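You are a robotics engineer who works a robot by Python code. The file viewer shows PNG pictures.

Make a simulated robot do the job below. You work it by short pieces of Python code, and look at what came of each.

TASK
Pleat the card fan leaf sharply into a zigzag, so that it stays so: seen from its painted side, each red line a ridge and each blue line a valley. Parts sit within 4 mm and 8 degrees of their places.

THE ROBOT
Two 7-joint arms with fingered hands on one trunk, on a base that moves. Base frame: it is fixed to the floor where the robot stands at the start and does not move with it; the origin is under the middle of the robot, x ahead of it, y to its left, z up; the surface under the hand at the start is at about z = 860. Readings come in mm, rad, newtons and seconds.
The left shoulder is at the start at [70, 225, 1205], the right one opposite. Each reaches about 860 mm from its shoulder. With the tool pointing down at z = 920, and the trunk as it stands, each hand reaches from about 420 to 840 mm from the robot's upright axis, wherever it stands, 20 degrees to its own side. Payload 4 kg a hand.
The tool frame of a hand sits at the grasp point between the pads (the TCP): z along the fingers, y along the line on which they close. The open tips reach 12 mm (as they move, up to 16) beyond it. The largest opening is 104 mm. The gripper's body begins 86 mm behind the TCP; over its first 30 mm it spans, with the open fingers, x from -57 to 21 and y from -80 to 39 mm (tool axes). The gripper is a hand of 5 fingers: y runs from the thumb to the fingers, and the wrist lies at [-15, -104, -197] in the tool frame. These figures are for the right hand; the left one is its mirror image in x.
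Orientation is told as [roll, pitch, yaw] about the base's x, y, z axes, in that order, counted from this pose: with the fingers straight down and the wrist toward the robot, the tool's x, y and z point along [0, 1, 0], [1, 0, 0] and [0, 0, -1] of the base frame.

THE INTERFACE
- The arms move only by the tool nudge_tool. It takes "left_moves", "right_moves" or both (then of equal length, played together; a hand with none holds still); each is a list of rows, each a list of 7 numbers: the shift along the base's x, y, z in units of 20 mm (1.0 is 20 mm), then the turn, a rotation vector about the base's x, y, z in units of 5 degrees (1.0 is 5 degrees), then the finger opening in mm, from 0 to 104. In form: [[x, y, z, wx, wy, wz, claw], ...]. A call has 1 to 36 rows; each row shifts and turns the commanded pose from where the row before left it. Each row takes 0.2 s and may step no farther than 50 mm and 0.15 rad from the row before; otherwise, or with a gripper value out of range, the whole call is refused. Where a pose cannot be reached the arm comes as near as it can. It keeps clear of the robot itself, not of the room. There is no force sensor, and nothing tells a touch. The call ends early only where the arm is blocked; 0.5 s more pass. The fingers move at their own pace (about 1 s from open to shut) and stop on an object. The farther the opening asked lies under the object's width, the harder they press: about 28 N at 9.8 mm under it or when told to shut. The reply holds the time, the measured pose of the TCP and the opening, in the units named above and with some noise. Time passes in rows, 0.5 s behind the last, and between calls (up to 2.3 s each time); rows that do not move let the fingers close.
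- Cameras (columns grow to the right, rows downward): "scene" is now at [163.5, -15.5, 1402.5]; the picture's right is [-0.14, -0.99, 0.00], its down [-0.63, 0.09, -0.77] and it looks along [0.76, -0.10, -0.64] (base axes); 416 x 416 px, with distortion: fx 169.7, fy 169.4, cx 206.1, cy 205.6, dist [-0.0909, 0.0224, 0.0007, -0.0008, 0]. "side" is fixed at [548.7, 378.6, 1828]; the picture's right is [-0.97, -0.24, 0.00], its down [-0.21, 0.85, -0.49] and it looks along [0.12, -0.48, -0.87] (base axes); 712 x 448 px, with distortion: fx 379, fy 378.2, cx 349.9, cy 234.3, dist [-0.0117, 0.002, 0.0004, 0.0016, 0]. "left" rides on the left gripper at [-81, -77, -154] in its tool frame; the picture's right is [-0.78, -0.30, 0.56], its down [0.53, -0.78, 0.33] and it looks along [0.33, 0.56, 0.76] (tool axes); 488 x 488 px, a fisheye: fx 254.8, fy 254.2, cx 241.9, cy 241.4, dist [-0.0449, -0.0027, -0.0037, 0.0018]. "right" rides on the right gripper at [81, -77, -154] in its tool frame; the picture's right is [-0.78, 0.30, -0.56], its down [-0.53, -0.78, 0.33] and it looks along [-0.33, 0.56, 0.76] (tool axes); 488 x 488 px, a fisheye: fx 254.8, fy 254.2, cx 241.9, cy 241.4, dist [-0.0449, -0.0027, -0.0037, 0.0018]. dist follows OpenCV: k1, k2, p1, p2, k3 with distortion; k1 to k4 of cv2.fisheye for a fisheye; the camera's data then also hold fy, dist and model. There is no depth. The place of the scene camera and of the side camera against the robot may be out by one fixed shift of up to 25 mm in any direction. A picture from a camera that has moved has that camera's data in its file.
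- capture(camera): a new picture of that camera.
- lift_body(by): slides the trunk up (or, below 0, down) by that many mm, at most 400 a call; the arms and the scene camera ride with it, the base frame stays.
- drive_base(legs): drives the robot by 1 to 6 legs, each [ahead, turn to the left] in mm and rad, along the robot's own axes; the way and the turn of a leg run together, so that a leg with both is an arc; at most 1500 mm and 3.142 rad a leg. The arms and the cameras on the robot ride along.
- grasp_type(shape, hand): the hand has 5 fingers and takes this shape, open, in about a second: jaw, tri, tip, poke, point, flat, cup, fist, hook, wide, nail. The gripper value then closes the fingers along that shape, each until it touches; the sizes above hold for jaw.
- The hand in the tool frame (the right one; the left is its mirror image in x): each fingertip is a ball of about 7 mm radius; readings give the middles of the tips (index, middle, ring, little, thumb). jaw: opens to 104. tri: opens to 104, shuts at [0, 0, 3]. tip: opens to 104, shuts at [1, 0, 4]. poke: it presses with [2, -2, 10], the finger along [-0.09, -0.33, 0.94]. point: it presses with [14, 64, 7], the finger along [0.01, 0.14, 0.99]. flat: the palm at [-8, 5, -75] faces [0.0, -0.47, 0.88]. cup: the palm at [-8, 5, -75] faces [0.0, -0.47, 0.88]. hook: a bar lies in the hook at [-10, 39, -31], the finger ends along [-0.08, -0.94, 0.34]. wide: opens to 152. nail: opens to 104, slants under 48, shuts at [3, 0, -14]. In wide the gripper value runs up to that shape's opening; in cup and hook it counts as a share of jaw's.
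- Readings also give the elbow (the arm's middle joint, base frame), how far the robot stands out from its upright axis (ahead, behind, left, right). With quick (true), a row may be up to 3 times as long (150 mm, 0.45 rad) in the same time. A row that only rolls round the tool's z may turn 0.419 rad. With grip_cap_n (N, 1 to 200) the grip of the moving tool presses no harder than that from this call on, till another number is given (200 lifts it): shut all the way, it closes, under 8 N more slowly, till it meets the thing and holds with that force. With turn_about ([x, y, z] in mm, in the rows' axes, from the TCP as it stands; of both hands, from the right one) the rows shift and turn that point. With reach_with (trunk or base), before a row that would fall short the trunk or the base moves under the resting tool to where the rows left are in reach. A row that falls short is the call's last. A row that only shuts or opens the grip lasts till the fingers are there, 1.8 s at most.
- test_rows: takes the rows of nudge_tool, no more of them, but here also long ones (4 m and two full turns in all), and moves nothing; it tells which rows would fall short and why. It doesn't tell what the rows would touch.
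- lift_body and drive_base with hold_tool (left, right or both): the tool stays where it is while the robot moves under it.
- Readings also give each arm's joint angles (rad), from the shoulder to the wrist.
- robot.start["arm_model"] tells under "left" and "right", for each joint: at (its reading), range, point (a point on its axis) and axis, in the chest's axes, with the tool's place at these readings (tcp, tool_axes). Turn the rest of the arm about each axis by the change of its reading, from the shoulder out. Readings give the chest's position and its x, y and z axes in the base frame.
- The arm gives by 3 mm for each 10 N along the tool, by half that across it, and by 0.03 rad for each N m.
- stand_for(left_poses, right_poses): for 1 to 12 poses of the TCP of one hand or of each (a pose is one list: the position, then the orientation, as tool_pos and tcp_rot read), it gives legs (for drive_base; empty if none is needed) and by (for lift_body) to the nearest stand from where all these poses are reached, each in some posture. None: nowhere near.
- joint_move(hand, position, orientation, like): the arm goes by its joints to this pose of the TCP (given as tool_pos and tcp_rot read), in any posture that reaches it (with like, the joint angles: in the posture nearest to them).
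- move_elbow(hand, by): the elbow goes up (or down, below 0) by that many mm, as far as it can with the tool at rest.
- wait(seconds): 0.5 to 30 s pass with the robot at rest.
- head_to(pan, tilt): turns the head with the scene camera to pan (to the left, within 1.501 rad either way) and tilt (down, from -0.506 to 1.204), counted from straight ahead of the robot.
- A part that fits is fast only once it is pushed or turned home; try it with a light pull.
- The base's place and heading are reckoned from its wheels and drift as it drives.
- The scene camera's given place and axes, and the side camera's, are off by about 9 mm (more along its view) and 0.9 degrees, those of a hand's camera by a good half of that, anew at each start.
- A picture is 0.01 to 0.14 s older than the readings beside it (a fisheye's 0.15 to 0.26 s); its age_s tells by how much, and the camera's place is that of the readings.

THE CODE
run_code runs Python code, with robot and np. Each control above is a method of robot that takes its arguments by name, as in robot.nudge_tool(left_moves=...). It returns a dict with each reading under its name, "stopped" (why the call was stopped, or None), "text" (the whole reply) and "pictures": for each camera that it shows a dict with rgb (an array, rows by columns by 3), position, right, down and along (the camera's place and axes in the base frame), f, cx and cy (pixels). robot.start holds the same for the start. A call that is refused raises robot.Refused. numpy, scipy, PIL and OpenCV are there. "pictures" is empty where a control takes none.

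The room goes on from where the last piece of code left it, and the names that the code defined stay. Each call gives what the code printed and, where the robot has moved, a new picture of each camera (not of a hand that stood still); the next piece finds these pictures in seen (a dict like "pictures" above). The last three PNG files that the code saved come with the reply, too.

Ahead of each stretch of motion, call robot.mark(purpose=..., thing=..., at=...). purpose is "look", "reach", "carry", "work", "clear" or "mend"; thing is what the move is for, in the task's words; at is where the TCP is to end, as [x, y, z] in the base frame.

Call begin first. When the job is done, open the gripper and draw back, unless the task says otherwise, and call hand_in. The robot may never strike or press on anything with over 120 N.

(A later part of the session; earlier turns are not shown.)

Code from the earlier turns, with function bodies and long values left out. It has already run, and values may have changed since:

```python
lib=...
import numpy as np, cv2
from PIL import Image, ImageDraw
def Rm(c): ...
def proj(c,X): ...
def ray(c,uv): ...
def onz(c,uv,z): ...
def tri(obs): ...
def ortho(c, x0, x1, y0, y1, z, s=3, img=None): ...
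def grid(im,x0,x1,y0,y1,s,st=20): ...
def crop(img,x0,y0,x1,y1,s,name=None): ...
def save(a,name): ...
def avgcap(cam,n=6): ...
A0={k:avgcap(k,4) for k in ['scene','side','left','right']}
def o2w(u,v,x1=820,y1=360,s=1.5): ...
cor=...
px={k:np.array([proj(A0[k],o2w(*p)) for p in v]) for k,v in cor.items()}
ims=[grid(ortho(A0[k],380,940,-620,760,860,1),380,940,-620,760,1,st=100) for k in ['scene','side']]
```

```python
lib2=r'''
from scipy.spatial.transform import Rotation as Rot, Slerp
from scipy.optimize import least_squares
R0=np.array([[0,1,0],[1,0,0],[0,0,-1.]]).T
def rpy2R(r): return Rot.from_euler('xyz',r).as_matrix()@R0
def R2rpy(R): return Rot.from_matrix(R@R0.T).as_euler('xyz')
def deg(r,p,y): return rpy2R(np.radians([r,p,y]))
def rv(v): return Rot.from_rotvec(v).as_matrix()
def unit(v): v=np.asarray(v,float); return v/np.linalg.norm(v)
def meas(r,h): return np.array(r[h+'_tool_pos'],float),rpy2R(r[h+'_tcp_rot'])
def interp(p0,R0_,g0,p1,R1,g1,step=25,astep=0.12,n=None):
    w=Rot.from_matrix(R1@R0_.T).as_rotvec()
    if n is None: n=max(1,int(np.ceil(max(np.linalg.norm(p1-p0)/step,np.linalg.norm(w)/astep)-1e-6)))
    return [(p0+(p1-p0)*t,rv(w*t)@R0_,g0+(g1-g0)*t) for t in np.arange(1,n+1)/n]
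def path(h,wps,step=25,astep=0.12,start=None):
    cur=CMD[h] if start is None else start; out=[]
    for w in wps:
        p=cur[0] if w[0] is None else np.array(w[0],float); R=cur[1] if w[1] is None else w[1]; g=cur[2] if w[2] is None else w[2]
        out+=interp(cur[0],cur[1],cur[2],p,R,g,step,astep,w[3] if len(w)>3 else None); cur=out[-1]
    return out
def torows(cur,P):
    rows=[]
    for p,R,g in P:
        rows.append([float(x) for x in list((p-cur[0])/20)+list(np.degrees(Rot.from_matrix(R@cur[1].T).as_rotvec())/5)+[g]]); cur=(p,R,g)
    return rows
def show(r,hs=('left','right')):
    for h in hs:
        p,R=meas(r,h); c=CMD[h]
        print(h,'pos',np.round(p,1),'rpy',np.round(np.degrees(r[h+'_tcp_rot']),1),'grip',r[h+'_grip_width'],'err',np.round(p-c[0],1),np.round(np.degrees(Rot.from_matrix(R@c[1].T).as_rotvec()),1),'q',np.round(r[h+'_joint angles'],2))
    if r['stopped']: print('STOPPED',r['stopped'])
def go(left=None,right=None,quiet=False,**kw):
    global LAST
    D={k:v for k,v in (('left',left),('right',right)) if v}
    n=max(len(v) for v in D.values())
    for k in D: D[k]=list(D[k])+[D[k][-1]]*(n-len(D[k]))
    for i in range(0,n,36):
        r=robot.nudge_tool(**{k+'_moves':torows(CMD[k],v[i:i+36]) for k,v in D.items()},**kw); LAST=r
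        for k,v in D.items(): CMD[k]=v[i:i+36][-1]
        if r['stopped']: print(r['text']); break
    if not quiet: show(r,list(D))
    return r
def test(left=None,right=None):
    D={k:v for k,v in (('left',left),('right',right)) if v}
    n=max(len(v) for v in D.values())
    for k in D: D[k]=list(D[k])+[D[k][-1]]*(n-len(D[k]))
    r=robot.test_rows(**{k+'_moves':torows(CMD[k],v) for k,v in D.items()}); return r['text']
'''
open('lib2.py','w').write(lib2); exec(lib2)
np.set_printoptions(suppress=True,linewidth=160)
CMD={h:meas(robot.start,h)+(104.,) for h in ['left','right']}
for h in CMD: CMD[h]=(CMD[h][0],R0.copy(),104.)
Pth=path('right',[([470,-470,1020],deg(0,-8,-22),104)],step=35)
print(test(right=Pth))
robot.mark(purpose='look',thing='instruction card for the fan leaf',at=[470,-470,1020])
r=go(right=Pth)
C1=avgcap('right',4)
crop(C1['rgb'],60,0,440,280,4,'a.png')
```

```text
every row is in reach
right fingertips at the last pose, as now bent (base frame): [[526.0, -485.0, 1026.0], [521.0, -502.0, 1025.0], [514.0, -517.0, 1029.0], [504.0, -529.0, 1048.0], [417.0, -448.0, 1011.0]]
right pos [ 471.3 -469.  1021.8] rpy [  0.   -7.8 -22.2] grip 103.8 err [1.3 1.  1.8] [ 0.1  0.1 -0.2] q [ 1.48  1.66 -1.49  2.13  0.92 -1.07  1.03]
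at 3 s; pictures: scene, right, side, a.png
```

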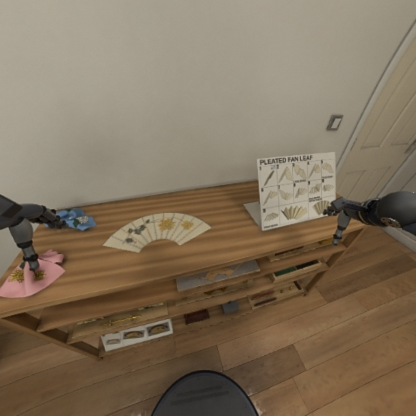

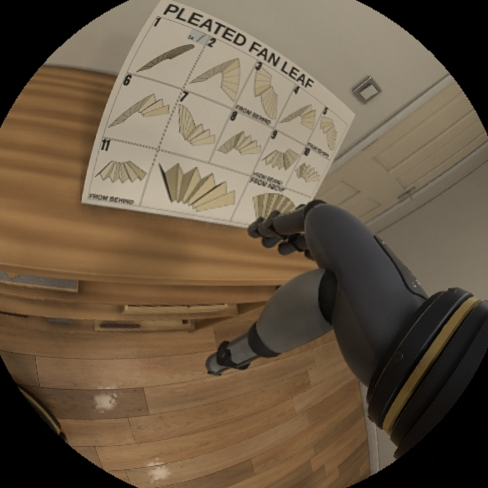

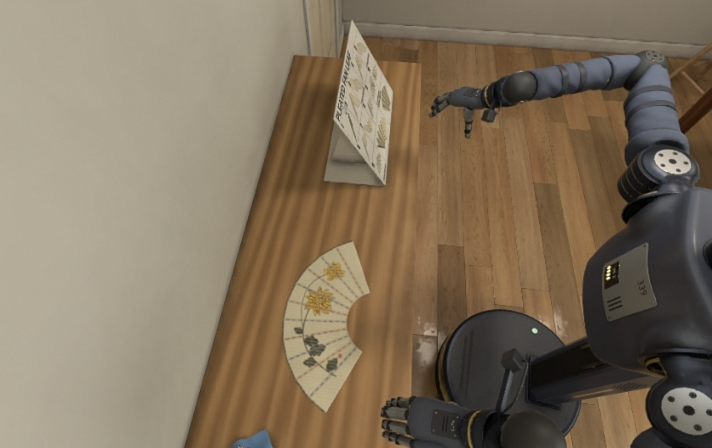

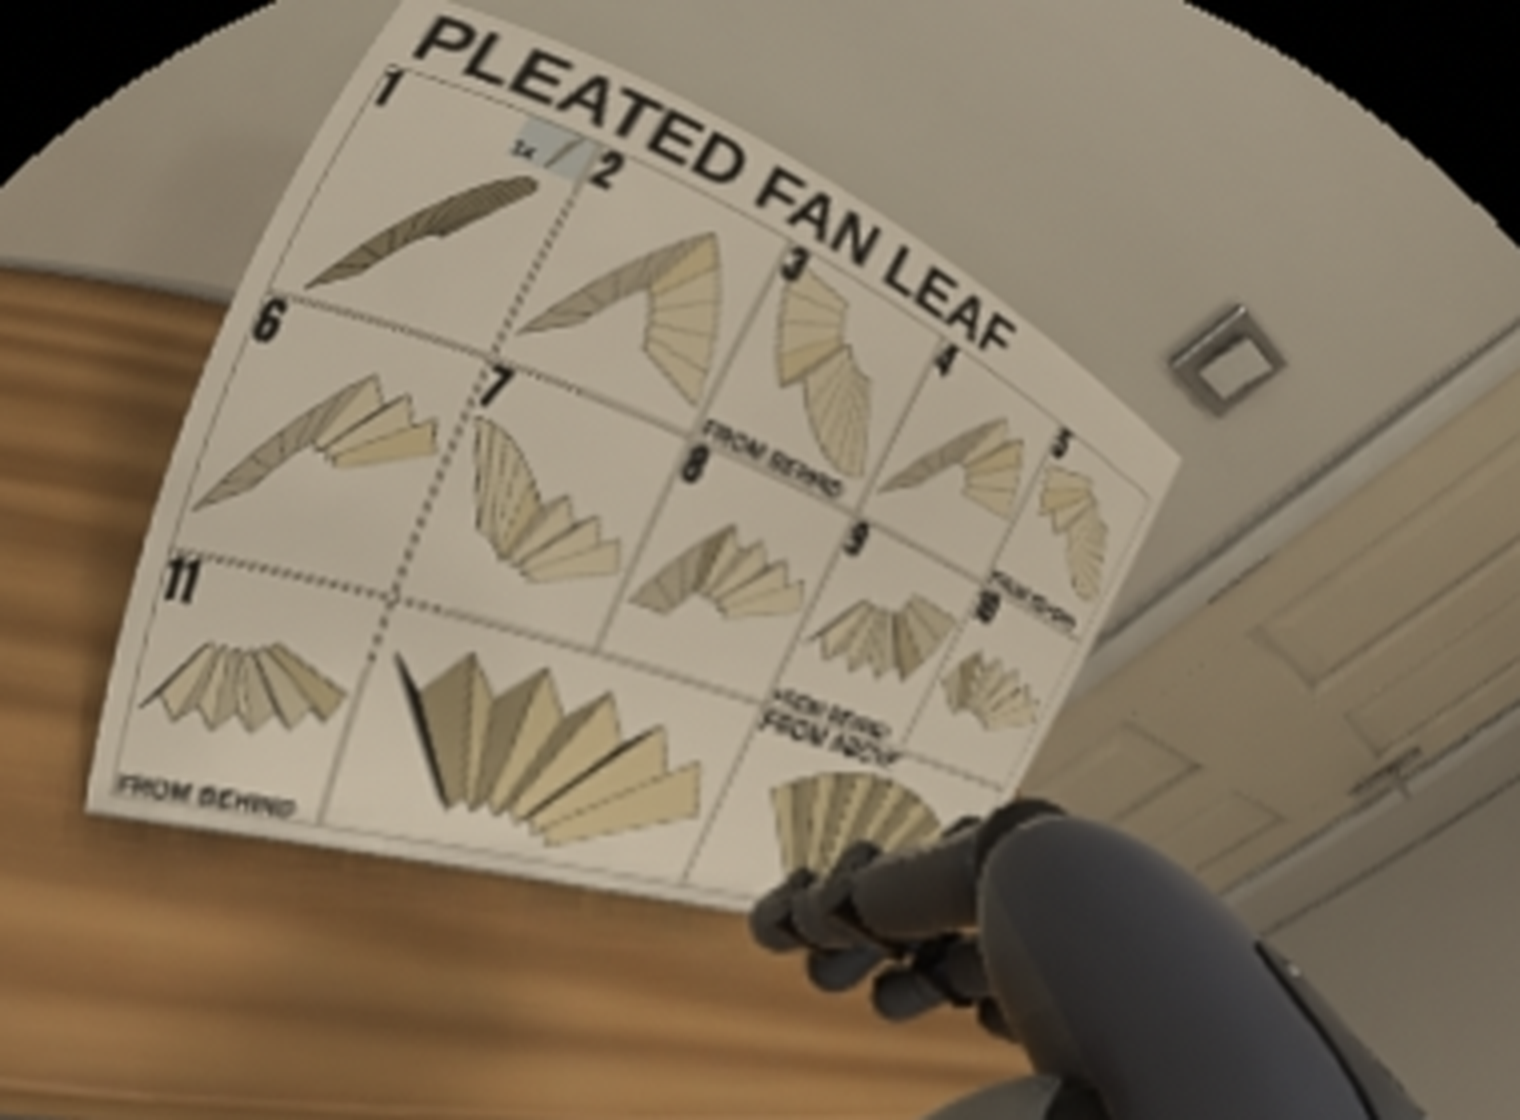

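```python
C1=avgcap('right',8); S1=avgcap('scene',6)
# card corners in right picture
TLc=(60+412/4,0-14/4); TR=(60+1182/4,459/4); BL=(60+86/4,809/4)
print(tri([(C1,BL),(A0['right'],(190+277/5,180+623/5))]))
crop(S1['rgb'],250,145,345,235,10,'c.png')
def undist(c,d,up,f=900,W=1400,H=1000):
    z=unit(d); x=unit(np.cross(z,up)); y=np.cross(z,x)
    U,V=np.meshgrid(np.arange(W)-W/2,np.arange(H)-H/2)
    X=c['position']+(U[...,None]*x+V[...,None]*y+f*z)
    uv=proj(c,X).astype(np.float32); return cv2.remap(c['rgb'],uv[...,0],uv[...,1],cv2.INTER_LANCZOS4)
# plane of card: bottom edge on table
bl=onz(C1,BL,860)[0]; b2=onz(C1,(60+740/4,911/4),860)[0]; ex=unit(b2-bl); print(bl,ex)
exh=np.cross([0,0,1],ex)
def hit(uv,n):
    r=ray(C1,uv)[0]; return C1['position']+r*((bl-C1['position'])@n)/(r@n)
best=None
for a in np.arange(10,60,.25):
    ey=np.cos(np.radians(a))*np.array([0,0,1])+np.sin(np.radians(a))*exh; n=np.cross(ex,ey)
    e=abs((hit((60+398/4,2/4),n)-bl)@ex)
    if best is None or e<best[0]: best=(e,a,ey,n)
print(best); ey=best[2]; print((hit(TR,best[3])-bl)@ex,(hit(TR,best[3])-bl)@ey)
s=3.4
U,V=np.meshgrid(np.arange(-10,450,1/s),np.arange(320,-10,-1/s))
X=bl+U[...,None]*ex+V[...,None]*ey
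uv=proj(C1,X).astype(np.float32); CARD=cv2.remap(C1['rgb'],uv[...,0],uv[...,1],cv2.INTER_LANCZOS4); save(CARD,'a.png')
```

```text
(array([ 619.49577966, -330.76334256,  861.21674327]), [1.3371358368166648, 1.337135836816552])
[ 618.78150749 -330.31493416  860.        ] [ 0.13689889 -0.99058503  0.        ]
(np.float64(2.2509568911795794), np.float64(10.0), array([0.17201328, 0.02377224, 0.98480775]), array([-0.97553581, -0.13481909,  0.17364818]))
300.16554600523216 278.80596045645035
at 3 s; pictures: c.png, a.png
```

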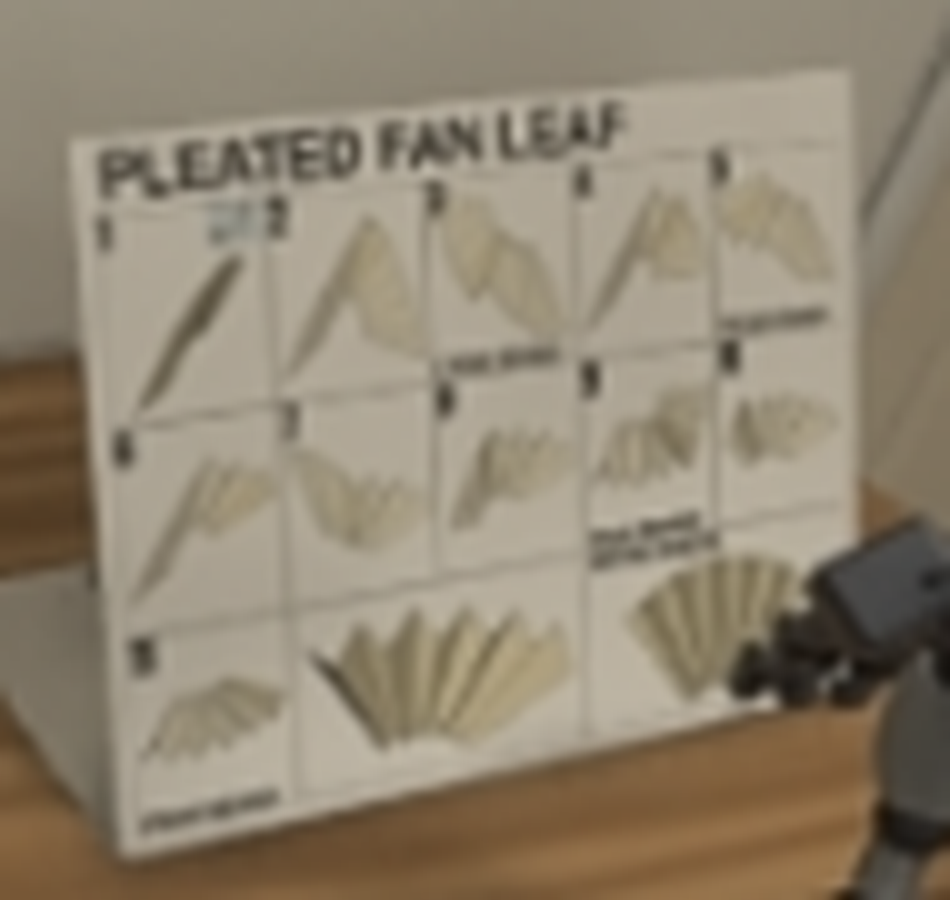

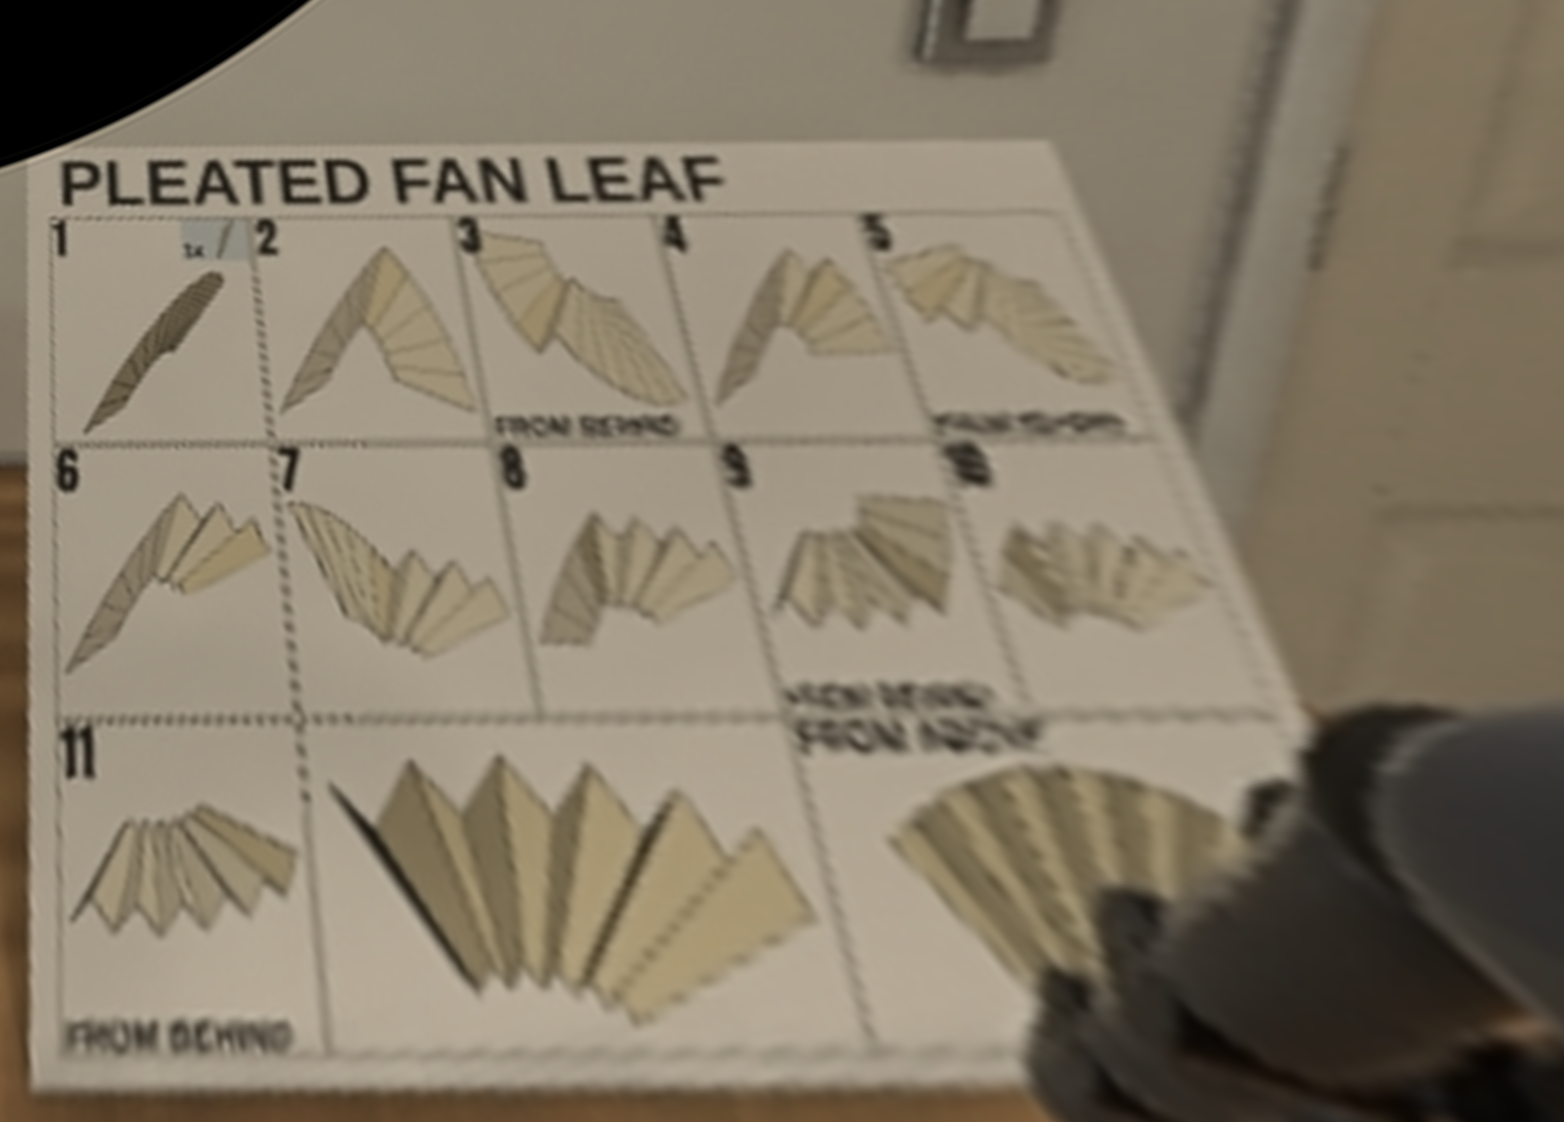

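```python
# homography from the grid of the rectified picture
src=np.float32([[50,217],[1058,211],[1277,716],[59,721],[62,1053],[872,1053],[300,720],[786,717],[272,443],[711,442]])
best=None
for asp in [1.0]:
    cw=272; 
    dst=np.float32([[0,0],[5*cw,0],[5*cw,2*cw],[0,2*cw],[0,3*cw],[3*cw,3*cw],[cw,2*cw],[3*cw,2*cw],[cw,cw],[3*cw,cw]])+30
    H,_=cv2.findHomography(src,dst); print(np.round(cv2.perspectiveTransform(src[None],H)[0]-dst,1))
    W=cv2.warpPerspective(CARD,H,(5*cw+60,3*cw+60),flags=cv2.INTER_LANCZOS4)
save(W,'a.png')
def zig(folds,al=np.radians(12)):
    # returns list of edge directions e0..e11 (left to right), panel normals. fold>0 ridge
    e=np.array([1.,0,0]); n=np.array([0,0,1.]); E=[e]; N=[]
    for k in range(11):
        e=rv(-n*al)@e; E.append(e); N.append(n)
        if k<10: n=rv(e*folds[k])@n
    return np.array(E),np.array(N)
sg=np.array([-1,1]*5)
pts={(0,'o'):(330,784),(1,'o'):(377,836),(2,'o'):(412,757),(4,'o'):(499,754),(6,'o'):(587,762),(8,'o'):(678,788),(10,'o'):(759,826),(11,'o'):(819,919),(11,'i'):(638,1027),(9,'i'):(611,1010),(7,'i'):(582,999),(5,'i'):(547,992),(3,'i'):(513,992),(1,'i'):(481,997)}
pts.pop((1,'o'))
Q=cv2.perspectiveTransform(np.float32([list(pts.values())]),H)[0]
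def res(x):
    E,N=zig(sg*x[0]); X=np.array([E[k]*(248 if s=='o' else 85) for k,s in pts])
    Y=X@rv(x[1:4]).T; w=1+Y[:,2]*x[8]/1000
    return (np.stack([Y[:,0]/w*x[4]+x[5],Y[:,1]/w*x[4]*x[7]+x[6]],1)-Q).ravel()
out=[]
rng=np.random.default_rng(0)
for i in range(60):
    x0=np.r_[1.9,Rot.random(random_state=i).as_rotvec(),1.5,500,800,1,0]
    o=least_squares(lambda x:np.r_[res(x),(x[7]-1)*10,x[8]*3],x0); out.append((o.cost,np.degrees(o.x[0]),o.x[7],o.x[8]))
print(np.round(sorted(out)[:6],2))
for f in [100,110,115,120]:
    E,N=zig(sg*np.radians(f)); print(f,np.degrees(np.arccos(E[0]@E[11])))
```

```text
[[ 0.2 -1.4]
 [-0.5  0.4]
 [ 1.6  0.2]
 [ 1.2  2.2]
 [-1.3 -1. ]
 [-1.3 -1.7]
 [ 0.9  1.8]
 [ 1.2  0.1]
 [-0.1 -1. ]
 [-1.9  0.3]]
[[ 19.25 109.69   0.97   0.04]
 [ 19.25 250.31   0.97  -0.04]
 [ 19.25 109.69   0.97   0.04]
 [ 19.25 109.69   0.97   0.04]
 [ 19.25 109.69   0.97   0.04]
 [ 19.25 109.69   0.97   0.04]]
100 85.16114650043505
110 76.1618013157415
115 71.45829628875451
120 66.63367099510936
at 3 s; pictures: a.png
```

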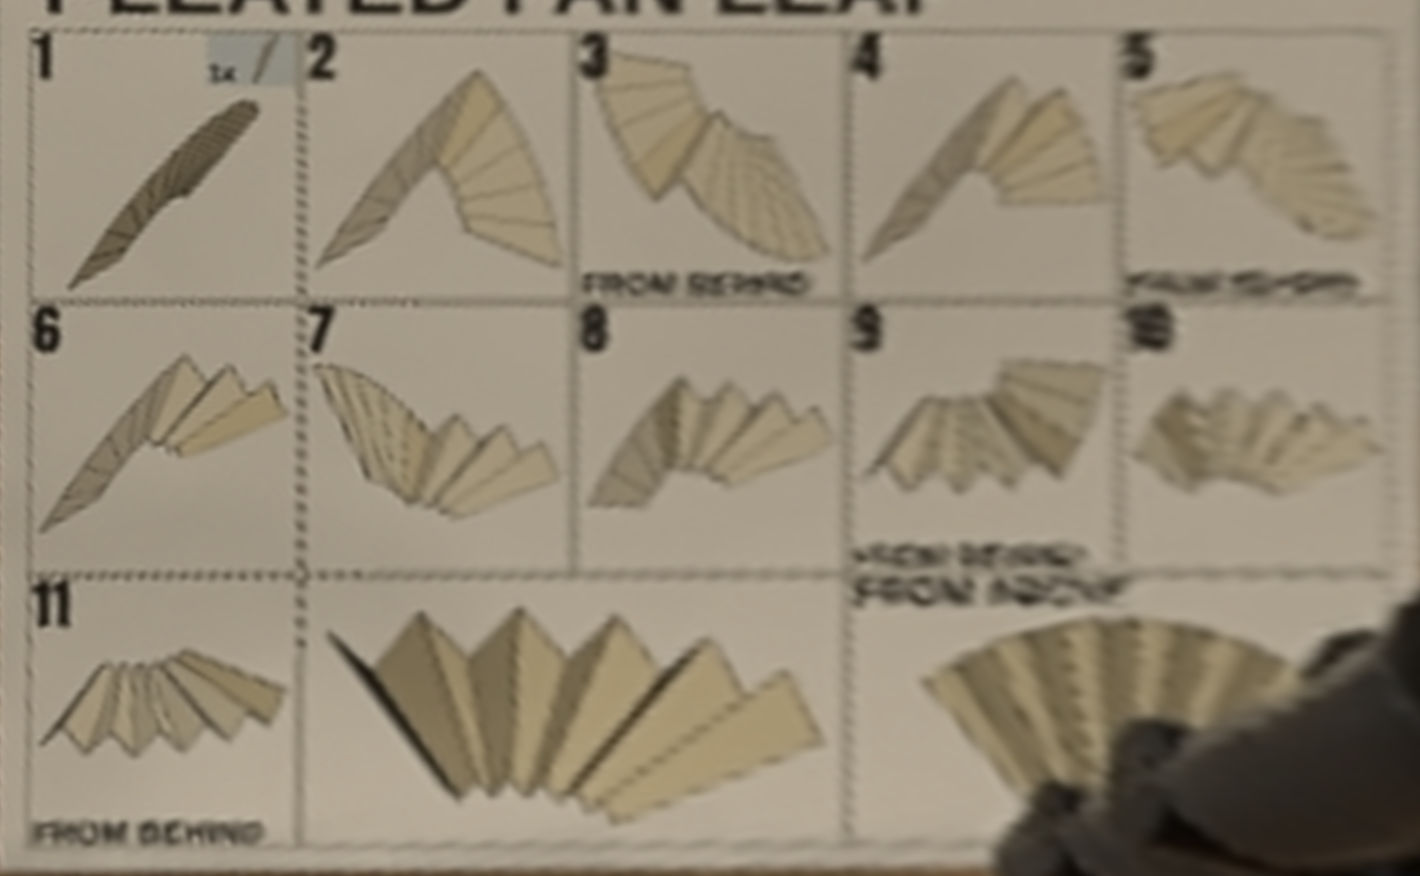

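```python
VIEWS=[]  # (camera name, picture, tool pose reading)
def snap(cams,n=4):
    out={}
    for cam in cams:
        L=[robot.capture(camera=cam) for i in range(n)]
        c=dict(L[-1]['pictures'][cam]); c['rgb']=np.clip(np.mean([l['pictures'][cam]['rgb'].astype(float) for l in L],0)+.5,0,255).astype(np.uint8)
        for k in ['position','right','down','along']: c[k]=np.mean([l['pictures'][cam][k] for l in L],0)
        c['name']=cam; c['read']={}
        for k in L[-1]:
            if k.startswith(('left_','right_')) and not k.endswith('shape'): c['read'][k]=np.mean([l[k] for l in L],0)
        out[cam]=c
    return out
V1=snap(['scene','side','left','right'])
print({k:np.round(v,2) for k,v in V1['left']['read'].items()})
robot.mark(purpose='reach',thing='card fan leaf',at=[420,-120,900])
r=robot.grasp_type(shape='point',hand='right'); print(r['text'])
V2=snap(['scene','side','right'])
crop(V2['right']['rgb'],170,140,440,410,4,'a.png')
crop(V2['side']['rgb'],410,60,550,160,8,'b.png')
```

```text
{}
time_s: 4.2
left_tool_pos: [445.3, 307.5, 1096.5]
left_tcp_rot: [0.0, 0.0, 0.0]
left_grip_width: 103.4
left_shape: jaw
left_fingertips: [[-5.5, 57.6, 3.3], [11.4, 59.2, 4.5], [28.1, 60.4, -0.3], [42.6, 57.3, -18.5], [0.3, -59.3, 2.1]]
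left_joint angles: [0.747, 1.101, -0.237, 2.292, 1.138, -1.787, 0.756]
left_elbow: [189.8, 517.7, 1105.5]
right_tool_pos: [471.2, -469.0, 1021.9]
right_tcp_rot: [0.0, -0.139, -0.386]
right_grip_width: 0.0
right_shape: point
right_fingertips: [[12.5, 63.2, 0.6], [-8.3, -6.8, -54.3], [-24.6, -11.2, -56.8], [-36.7, -11.4, -60.4], [19.2, 32.9, -27.1]]
right_joint angles: [1.475, 1.665, -1.489, 2.131, 0.922, -1.075, 1.03]
right_elbow: [56.1, -554.5, 1207.3]
trunk travel left (down, up): [-700.0, 240.0]
robot x, y, heading: [2.2, 0.8, -0.003]
stands out: [546.0, 270.0, 598.0, 620.0]
chest position: [-1.0, 0.3, 1204.3]
chest axes: [[1.0, 0.0, -0.0001], [0.0, 1.0, 0.0], [0.0001, 0.0, 1.0]]
head pan, tilt: [-0.136, 0.693]
at 4 s; pictures: scene, right, side, a.png, b.png
```

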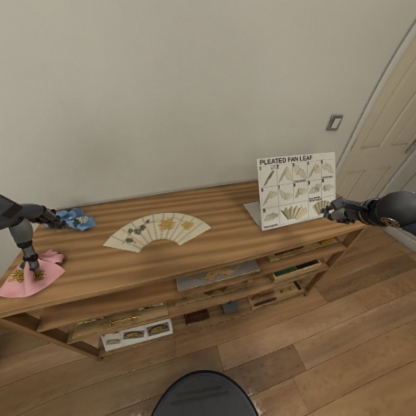

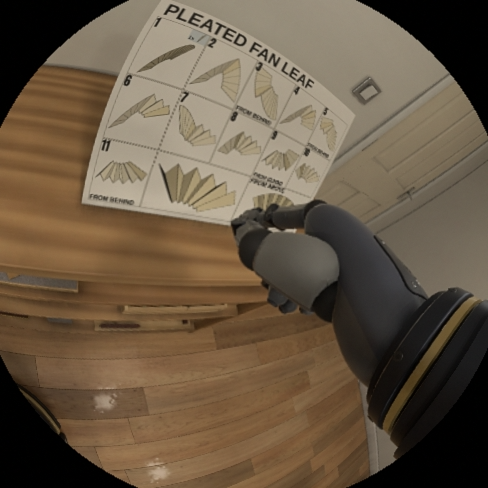

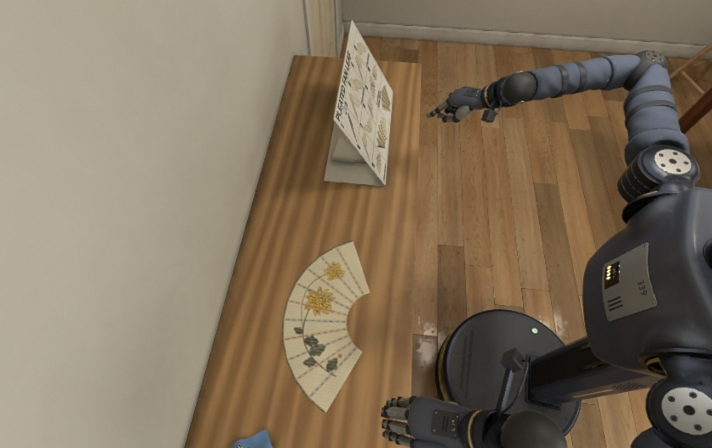

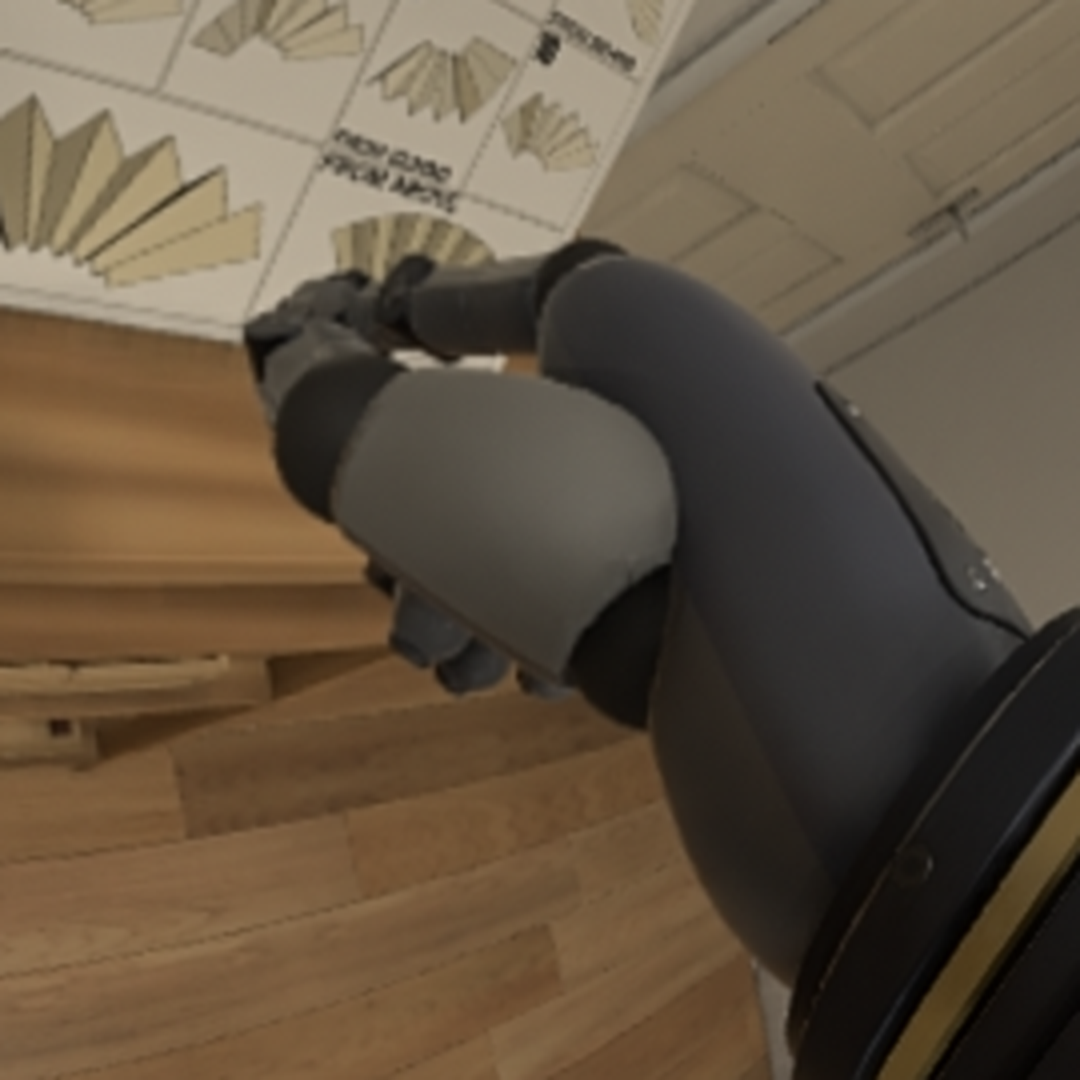

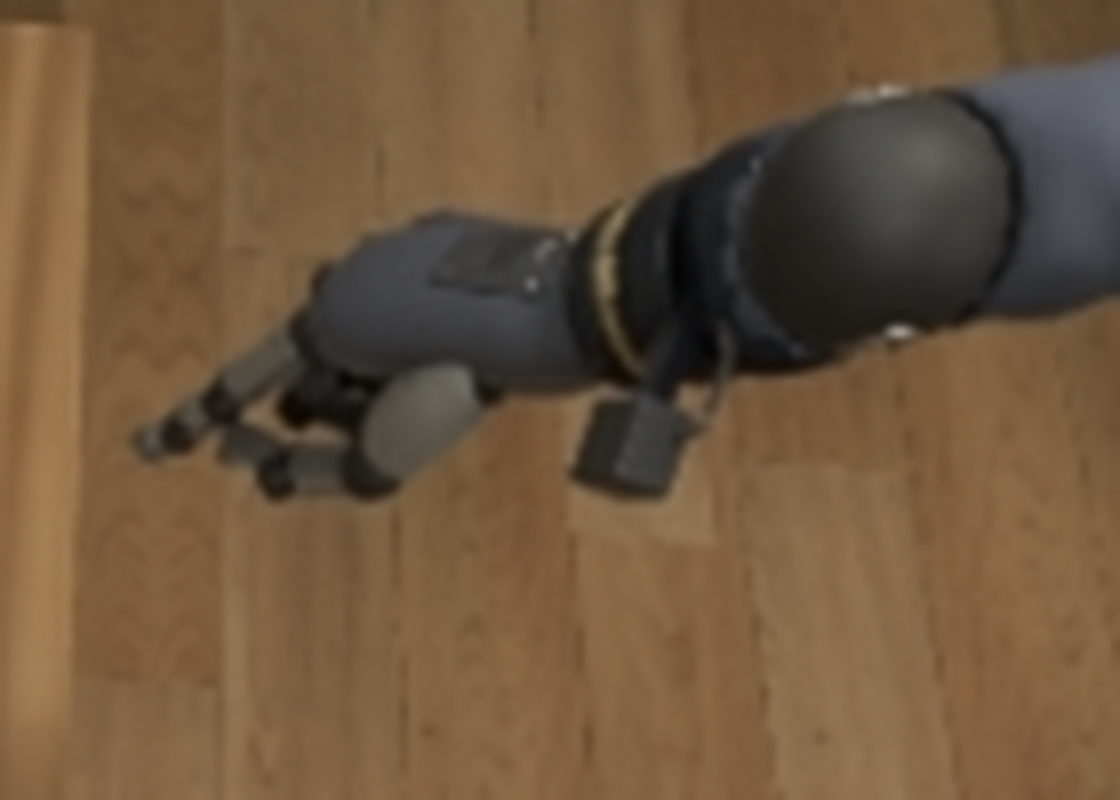

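```python
LAST=r; CMD['right']=(CMD['right'][0],CMD['right'][1],0.)
def tips(rd,h):
    p,R=meas(rd,h); return p+np.array(rd[h+'_fingertips'])@R.T
def overlay(c,x0,y0,x1,y1,s,pts=None,rad=7,lines=None,gain=1.):
    im=Image.fromarray(np.clip(crop(c['rgb'],x0,y0,x1,y1,s)*float(gain),0,255).astype(np.uint8)); D=ImageDraw.Draw(im)
    f=lambda X:(proj(c,X)-[x0,y0]+.5)*s-.5
    if pts is not None:
        for X in pts:
            d=unit(X-c['position']); a=unit(np.cross(d,[0.1,0.2,1])); b=np.cross(d,a); t=np.linspace(0,2*np.pi,30)[:,None]
            D.line([tuple(q) for q in f(X+rad*(a*np.cos(t)+b*np.sin(t)))],fill=(0,255,0))
    for L in (lines or []):
        L=np.array(L,float); LL=np.concatenate([np.linspace(L[i],L[i+1],8) for i in range(len(L)-1)])
        D.line([tuple(q) for q in f(LL)],fill=(0,255,255))
    return np.array(im)
S=robot.start
a=overlay(A0['left'],150,185,290,385,5,tips(S,'left'),gain=1.8); b=overlay(A0['right'],195,185,335,385,5,tips(S,'right'),gain=1.8)
save(np.hstack([a,b]),'a.png')
a=overlay(A0['side'],385,130,475,200,8,tips(S,'right'),gain=1.4); b=overlay(A0['side'],370,378,460,448,8,tips(S,'left'),gain=1.4)
c_=overlay(A0['scene'],215,150,305,220,8,tips(S,'right'),gain=1.4); d=overlay(A0['scene'],0,205,90,275,8,tips(S,'left'),gain=1.4)
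save(np.vstack([np.hstack([a,b]),np.hstack([c_,d])]),'b.png')
AM=S['arm_model']
def fk(h,q,chest=None):
    m=AM[h]; R=np.eye(3); t=np.zeros(3); pts=[]
    for i in range(7):
        a=np.array(m['axis'][i]); p=np.array(m['point'][i]); Ri=rv(unit(a)*(q[i]-m['at'][i]))
        pts.append(R@p+t); t=R@(p-Ri@p)+t; R=R@Ri
    ch=np.array([-.9,.4,1204.3]) if chest is None else np.array(chest)
    return R@np.array(m['tcp'])+t+ch,R@np.array(m['tool_axes']).T,np.array(pts)+ch
def ik(h,p,R,q0,chest=None,w=0.02):
    lo,hi=np.array(AM[h]['range']).T
    def f(q):
        P,Q,_=fk(h,q,chest); return np.r_[(P-p)/100,Rot.from_matrix(Q@R.T).as_rotvec(),w*(q-(lo+hi)/2)**3/((hi-lo)/2)**3]
    o=least_squares(f,np.clip(q0,lo+1e-3,hi-1e-3),bounds=(lo,hi)); return o.x,np.linalg.norm(o.fun[:6]),fk(h,o.x,chest)[2][3]
print(fk('right',r['right_joint angles'])[0])
tipR=np.array([12.5,63.2,0.6])
for dz in [0,-100,-180]:
    ch=[-.9,.4,1204.3+dz]
    for pit,roll in [(-90,0),(-80,0),(-90,30),(-70,0)]:
        R=rv([0,0,np.radians(8)])@rv([np.radians(roll),0,0])@deg(0,pit,0); p=np.array([445,50,850])-R@tipR
        q,e,el=ik('right',p,R,np.array([0.3,.6,-.5,1.5,0,0,0]),ch); print(dz,pit,roll,np.round(q,2),round(e,3),np.round(el))
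    for p,y in [([686,106,870],20),([665,-43,870],42),([590,80,870],-104),([490,50,870],-82)]:
        q,e,el=ik('left',np.array(p),deg(0,0,y),np.array(S['left_joint angles']),ch); print('  L',p,y,np.round(q,2),round(e,3),np.round(el))
```

```text
[ 470.44822562 -468.82575177 1021.11721905]
0 -90 0 [ 0.1  -0.02 -1.02  0.88  0.72  1.47 -0.64] 0.0 [ 113. -202.  878.]
0 -80 0 [ 0.02  0.09 -1.06  1.18  0.88  1.26 -0.82] 0.0 [  86. -238.  875.]
0 -90 30 [ 0.15 -0.26 -1.05  0.62  0.98  1.69 -0.25] 0.001 [ 127. -123.  895.]
0 -70 0 [-0.03  0.17 -1.08  1.42  1.09  1.1  -1.02] 0.0 [  69. -264.  876.]
  L [686, 106, 870] 20 [ 1.21  0.31 -1.4   1.21  0.61 -1.31  1.33] 0.0 [ 370.  309. 1095.]
  L [665, -43, 870] 42 [ 1.29 -0.24 -1.51  0.65  0.65 -1.49  1.71] 0.001 [ 372.  126. 1117.]
  L [590, 80, 870] -104 [ 1.16  0.38 -1.2   1.01  1.76 -1.35 -1.33] 0.0 [ 359.  329. 1085.]
  L [490, 50, 870] -82 [ 0.98  0.63 -1.2   1.72  1.41 -1.06 -0.52] 0.0 [ 304.  404. 1057.]
-100 -90 0 [ 0.05  0.15 -1.04  1.43  0.84  1.21 -0.92] 0.0 [  95. -255.  776.]
-100 -80 0 [-0.    0.21 -1.07  1.63  1.04  1.08 -1.12] 0.0 [  78. -275.  778.]
-100 -90 30 [ 0.06 -0.08 -1.08  1.25  0.99  1.46 -0.61] 0.0 [  99. -180.  778.]
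-100 -70 0 [-0.04  0.24 -1.08  1.8   1.29  0.98 -1.37] 0.0 [  64. -286.  779.]
  L [686, 106, 870] 20 [ 1.49  0.36 -1.55  1.3   0.87 -1.38  1.36] 0.0 [ 384.  323. 1078.]
  L [665, -43, 870] 42 [ 1.53 -0.19 -1.65  0.8   0.95 -1.6   1.73] 0.001 [ 389.  145. 1090.]
  L [590, 80, 870] -104 [ 1.34  0.43 -1.25  1.12  1.88 -1.43 -1.19] 0.0 [ 370.  346. 1040.]
  L [490, 50, 870] -82 [ 1.23  0.67 -1.25  1.8   1.57 -1.13 -0.39] 0.0 [ 326.  415. 1021.]
-180 -90 0 [ 0.07  0.21 -1.07  1.73  0.98  1.07 -1.16] 0.0 [ 102. -276.  699.]
-180 -80 0 [ 0.02  0.23 -1.08  1.9   1.21  0.97 -1.4 ] 0.0 [  85. -284.  700.]
-180 -90 30 [ 0.08 -0.03 -1.12  1.55  1.08  1.35 -0.86] 0.0 [ 104. -197.  697.]
-180 -70 0 [-0.01  0.24 -1.08  2.05  1.49  0.94 -1.68] 0.0 [  74. -285.  699.]
  L [686, 106, 870] 20 [ 1.69  0.36 -1.62  1.3   1.05 -1.42  1.33] 0.0 [ 383.  322. 1059.]
  L [665, -43, 870] 42 [ 1.71 -0.19 -1.7   0.79  1.14 -1.64  1.69] 0.001 [ 386.  144. 1067.]
  L [590, 80, 870] -104 [ 1.49  0.43 -1.27  1.11  1.97 -1.5  -1.12] 0.0 [ 376.  347. 1007.]
  L [490, 50, 870] -82 [ 1.43  0.67 -1.25  1.8   1.72 -1.21 -0.34] 0.0 [338. 415. 993.]
at 4 s; pictures: a.png, b.png
```

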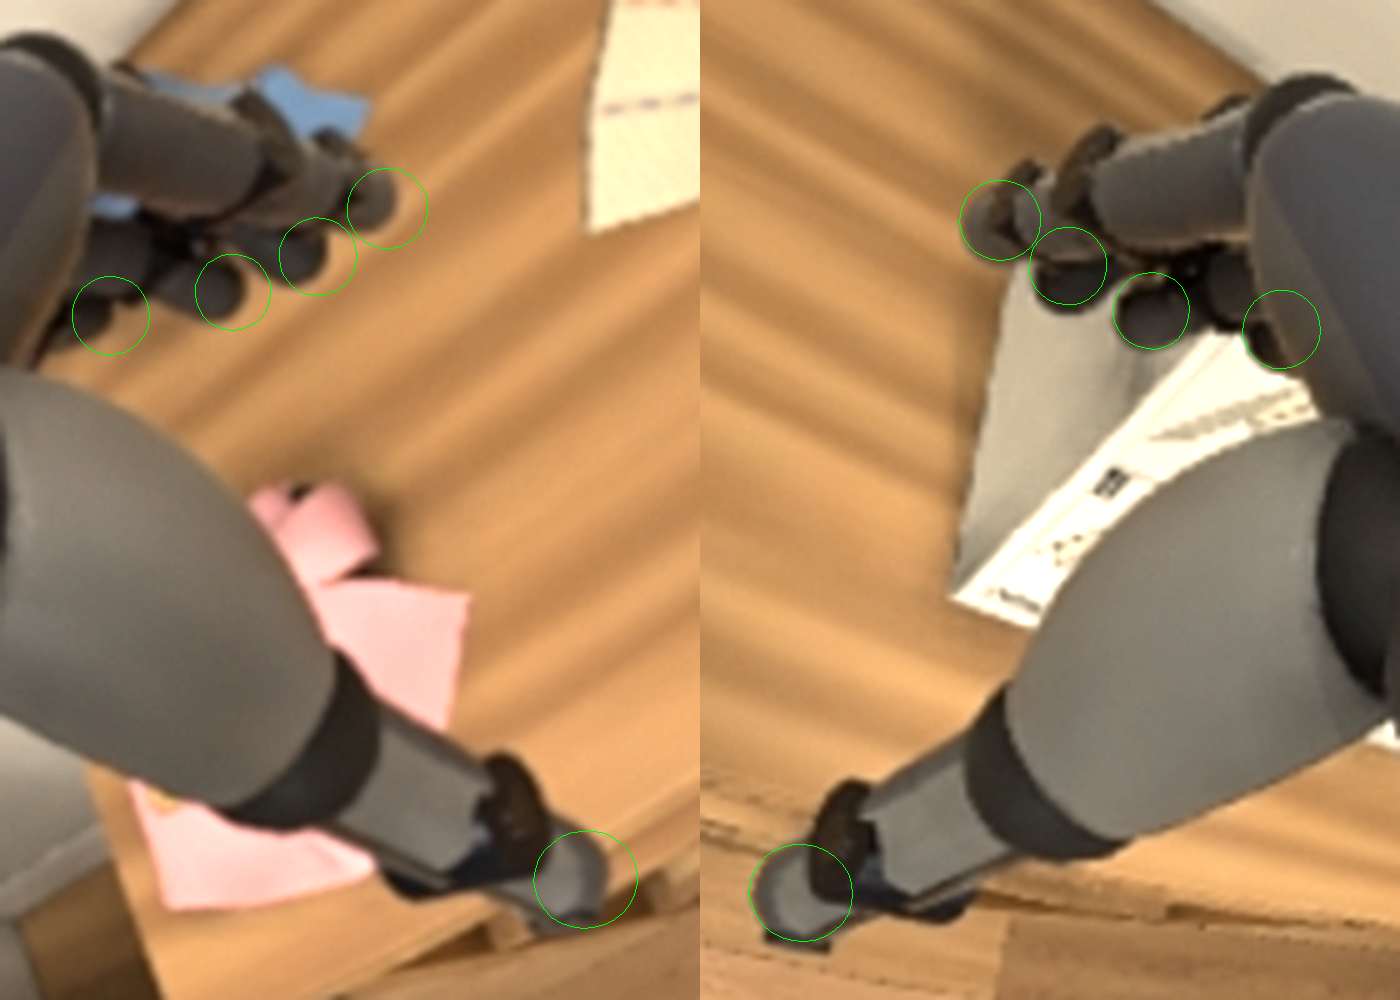

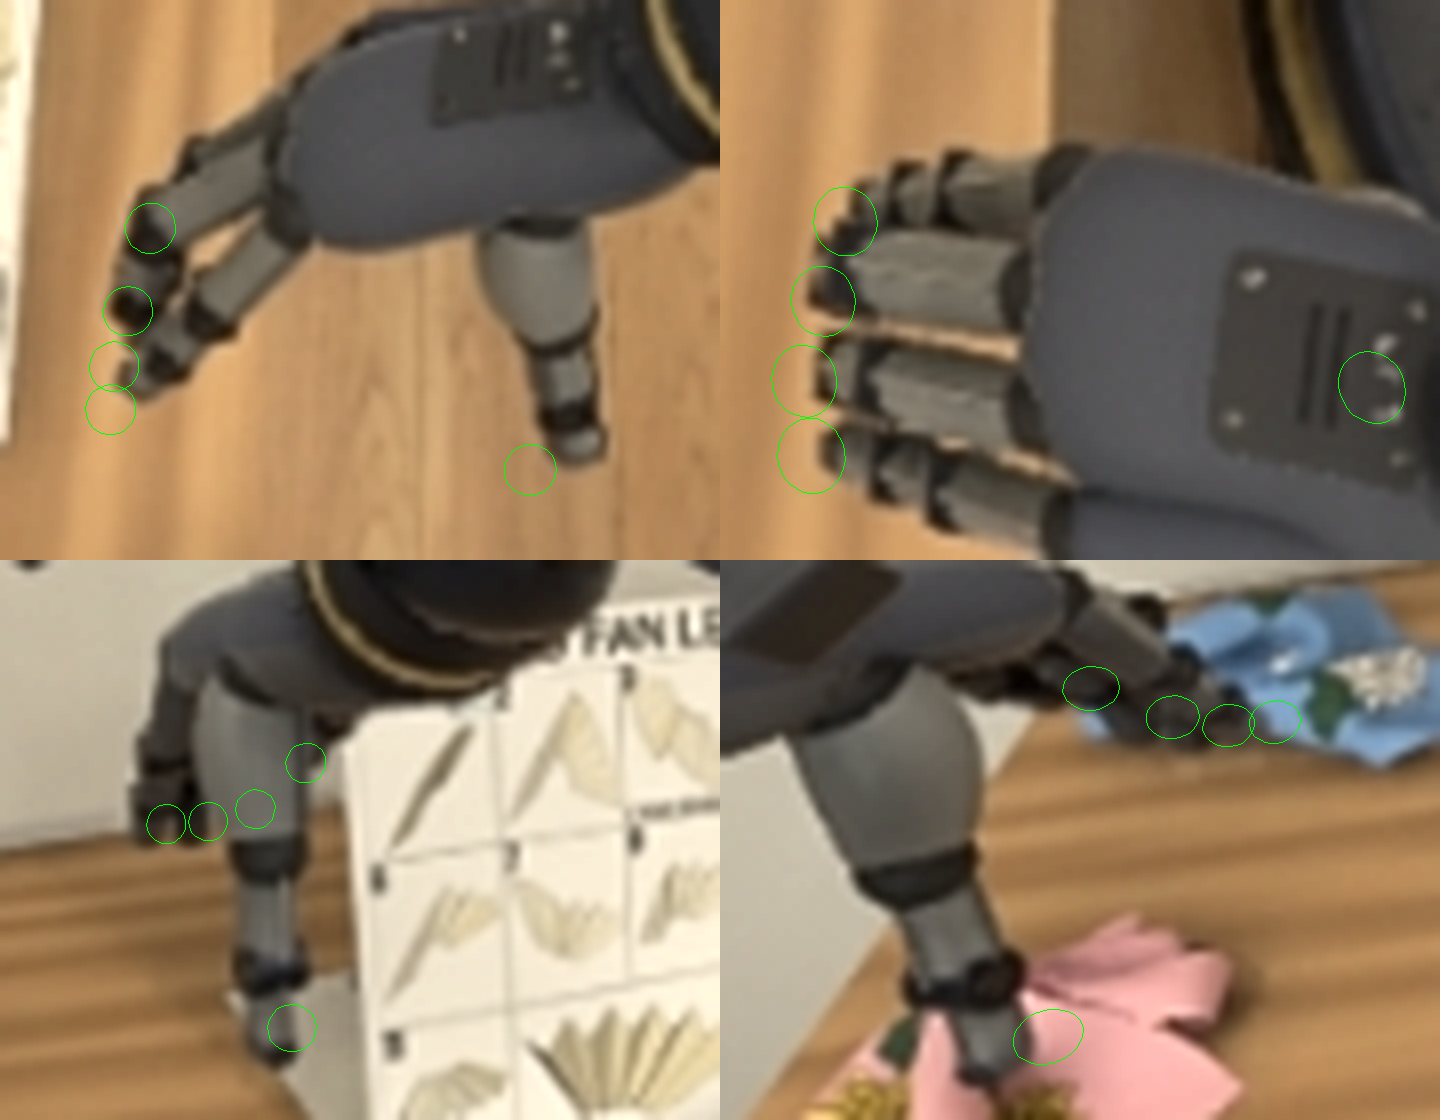

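```python
TN=np.array([np.cos(np.radians(7.8)),np.sin(np.radians(7.8)),0]); TT=np.array([-TN[1],TN[0],0]); Z=np.array([0,0,1.])
robot.mark(purpose='reach',thing='card fan leaf',at=[680,105,915])
r=robot.lift_body(by=-110); LAST=r; print(r['text'])
for h in CMD: CMD[h]=(CMD[h][0]+[0,0,-110],CMD[h][1],CMD[h][2])
show(r)
V3=snap(['scene','left','right'])
RP=rv([0,0,np.radians(8)])@deg(0,-85,0)
pR=np.array([385,-90,835])-RP@tipR
PR=path('right',[([400,-330,880],rv([0,0,np.radians(-8)])@deg(0,-40,0),0),(pR,RP,0)],step=35)
PL=path('left',[([680,105,915],deg(0,0,15),104,len(PR))])
print(test(left=PL,right=PR))
```

```text
time_s: 6.1
left_tool_pos: [444.2, 306.0, 985.3]
left_tcp_rot: [0.0, 0.0, 0.0]
left_grip_width: 103.4
left_shape: jaw
left_fingertips: [[-5.5, 57.6, 3.3], [11.4, 59.2, 4.5], [28.1, 60.4, -0.3], [42.6, 57.3, -18.5], [0.3, -59.3, 2.1]]
left_joint angles: [0.757, 1.105, -0.244, 2.29, 1.141, -1.787, 0.757]
left_elbow: [191.0, 518.8, 999.0]
right_tool_pos: [471.3, -468.9, 912.5]
right_tcp_rot: [0.002, -0.139, -0.386]
right_grip_width: 0.0
right_shape: point
right_fingertips: [[13.7, 59.0, 2.2], [-9.5, -7.0, -56.6], [-24.6, -10.7, -63.3], [-36.9, -10.7, -66.5], [17.9, 31.5, -27.2]]
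right_joint angles: [1.538, 1.665, -1.545, 2.131, 0.925, -1.08, 1.021]
right_elbow: [60.4, -553.9, 1094.9]
trunk travel left (down, up): [-590.0, 350.0]
robot x, y, heading: [2.2, 0.8, -0.003]
stands out: [542.0, 270.0, 598.0, 620.0]
chest position: [0.1, -0.9, 1094.5]
chest axes: [[1.0, 0.0, 0.0002], [0.0, 1.0, 0.0], [-0.0002, 0.0, 1.0]]
head pan, tilt: [-0.136, 0.693]
left pos [444.2 306.  985.3] rpy [0. 0. 0.] grip 103.4 err [-1.1 -1.5 -1.3] [0. 0. 0.] q [ 0.76  1.1  -0.24  2.29  1.14 -1.79  0.76]
right pos [ 471.3 -468.9  912.5] rpy [  0.1  -8.  -22.1] grip 0.0 err [1.3 1.1 2.5] [ 0.1 -0.  -0.1] q [ 1.54  1.66 -1.54  2.13  0.92 -1.08  1.02]
right hand would fall short: row 4, 5, 6, 7, 8, 9, 10, 11, 12, 13 (row 4: joint 4 at its end (1 is at the shoulder); short by 13.0 mm and 0.052 rad; another posture of the arm reaches the last pose; with reach_with the robot looks for a place from which the rows are in reach)
left fingertips at the last pose, as now bent (base frame): [[738.0, 113.0, 912.0], [734.0, 130.0, 911.0], [731.0, 146.0, 915.0], [724.0, 160.0, 934.0], [623.0, 88.0, 913.0]]
right fingertips at the last pose, as now bent (base frame): [[389.0, -89.0, 832.0], [327.0, -120.0, 771.0], [323.0, -137.0, 769.0], [321.0, -149.0, 769.0], [356.0, -89.0, 807.0]]
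at 6 s; pictures: scene, right, left, side
```

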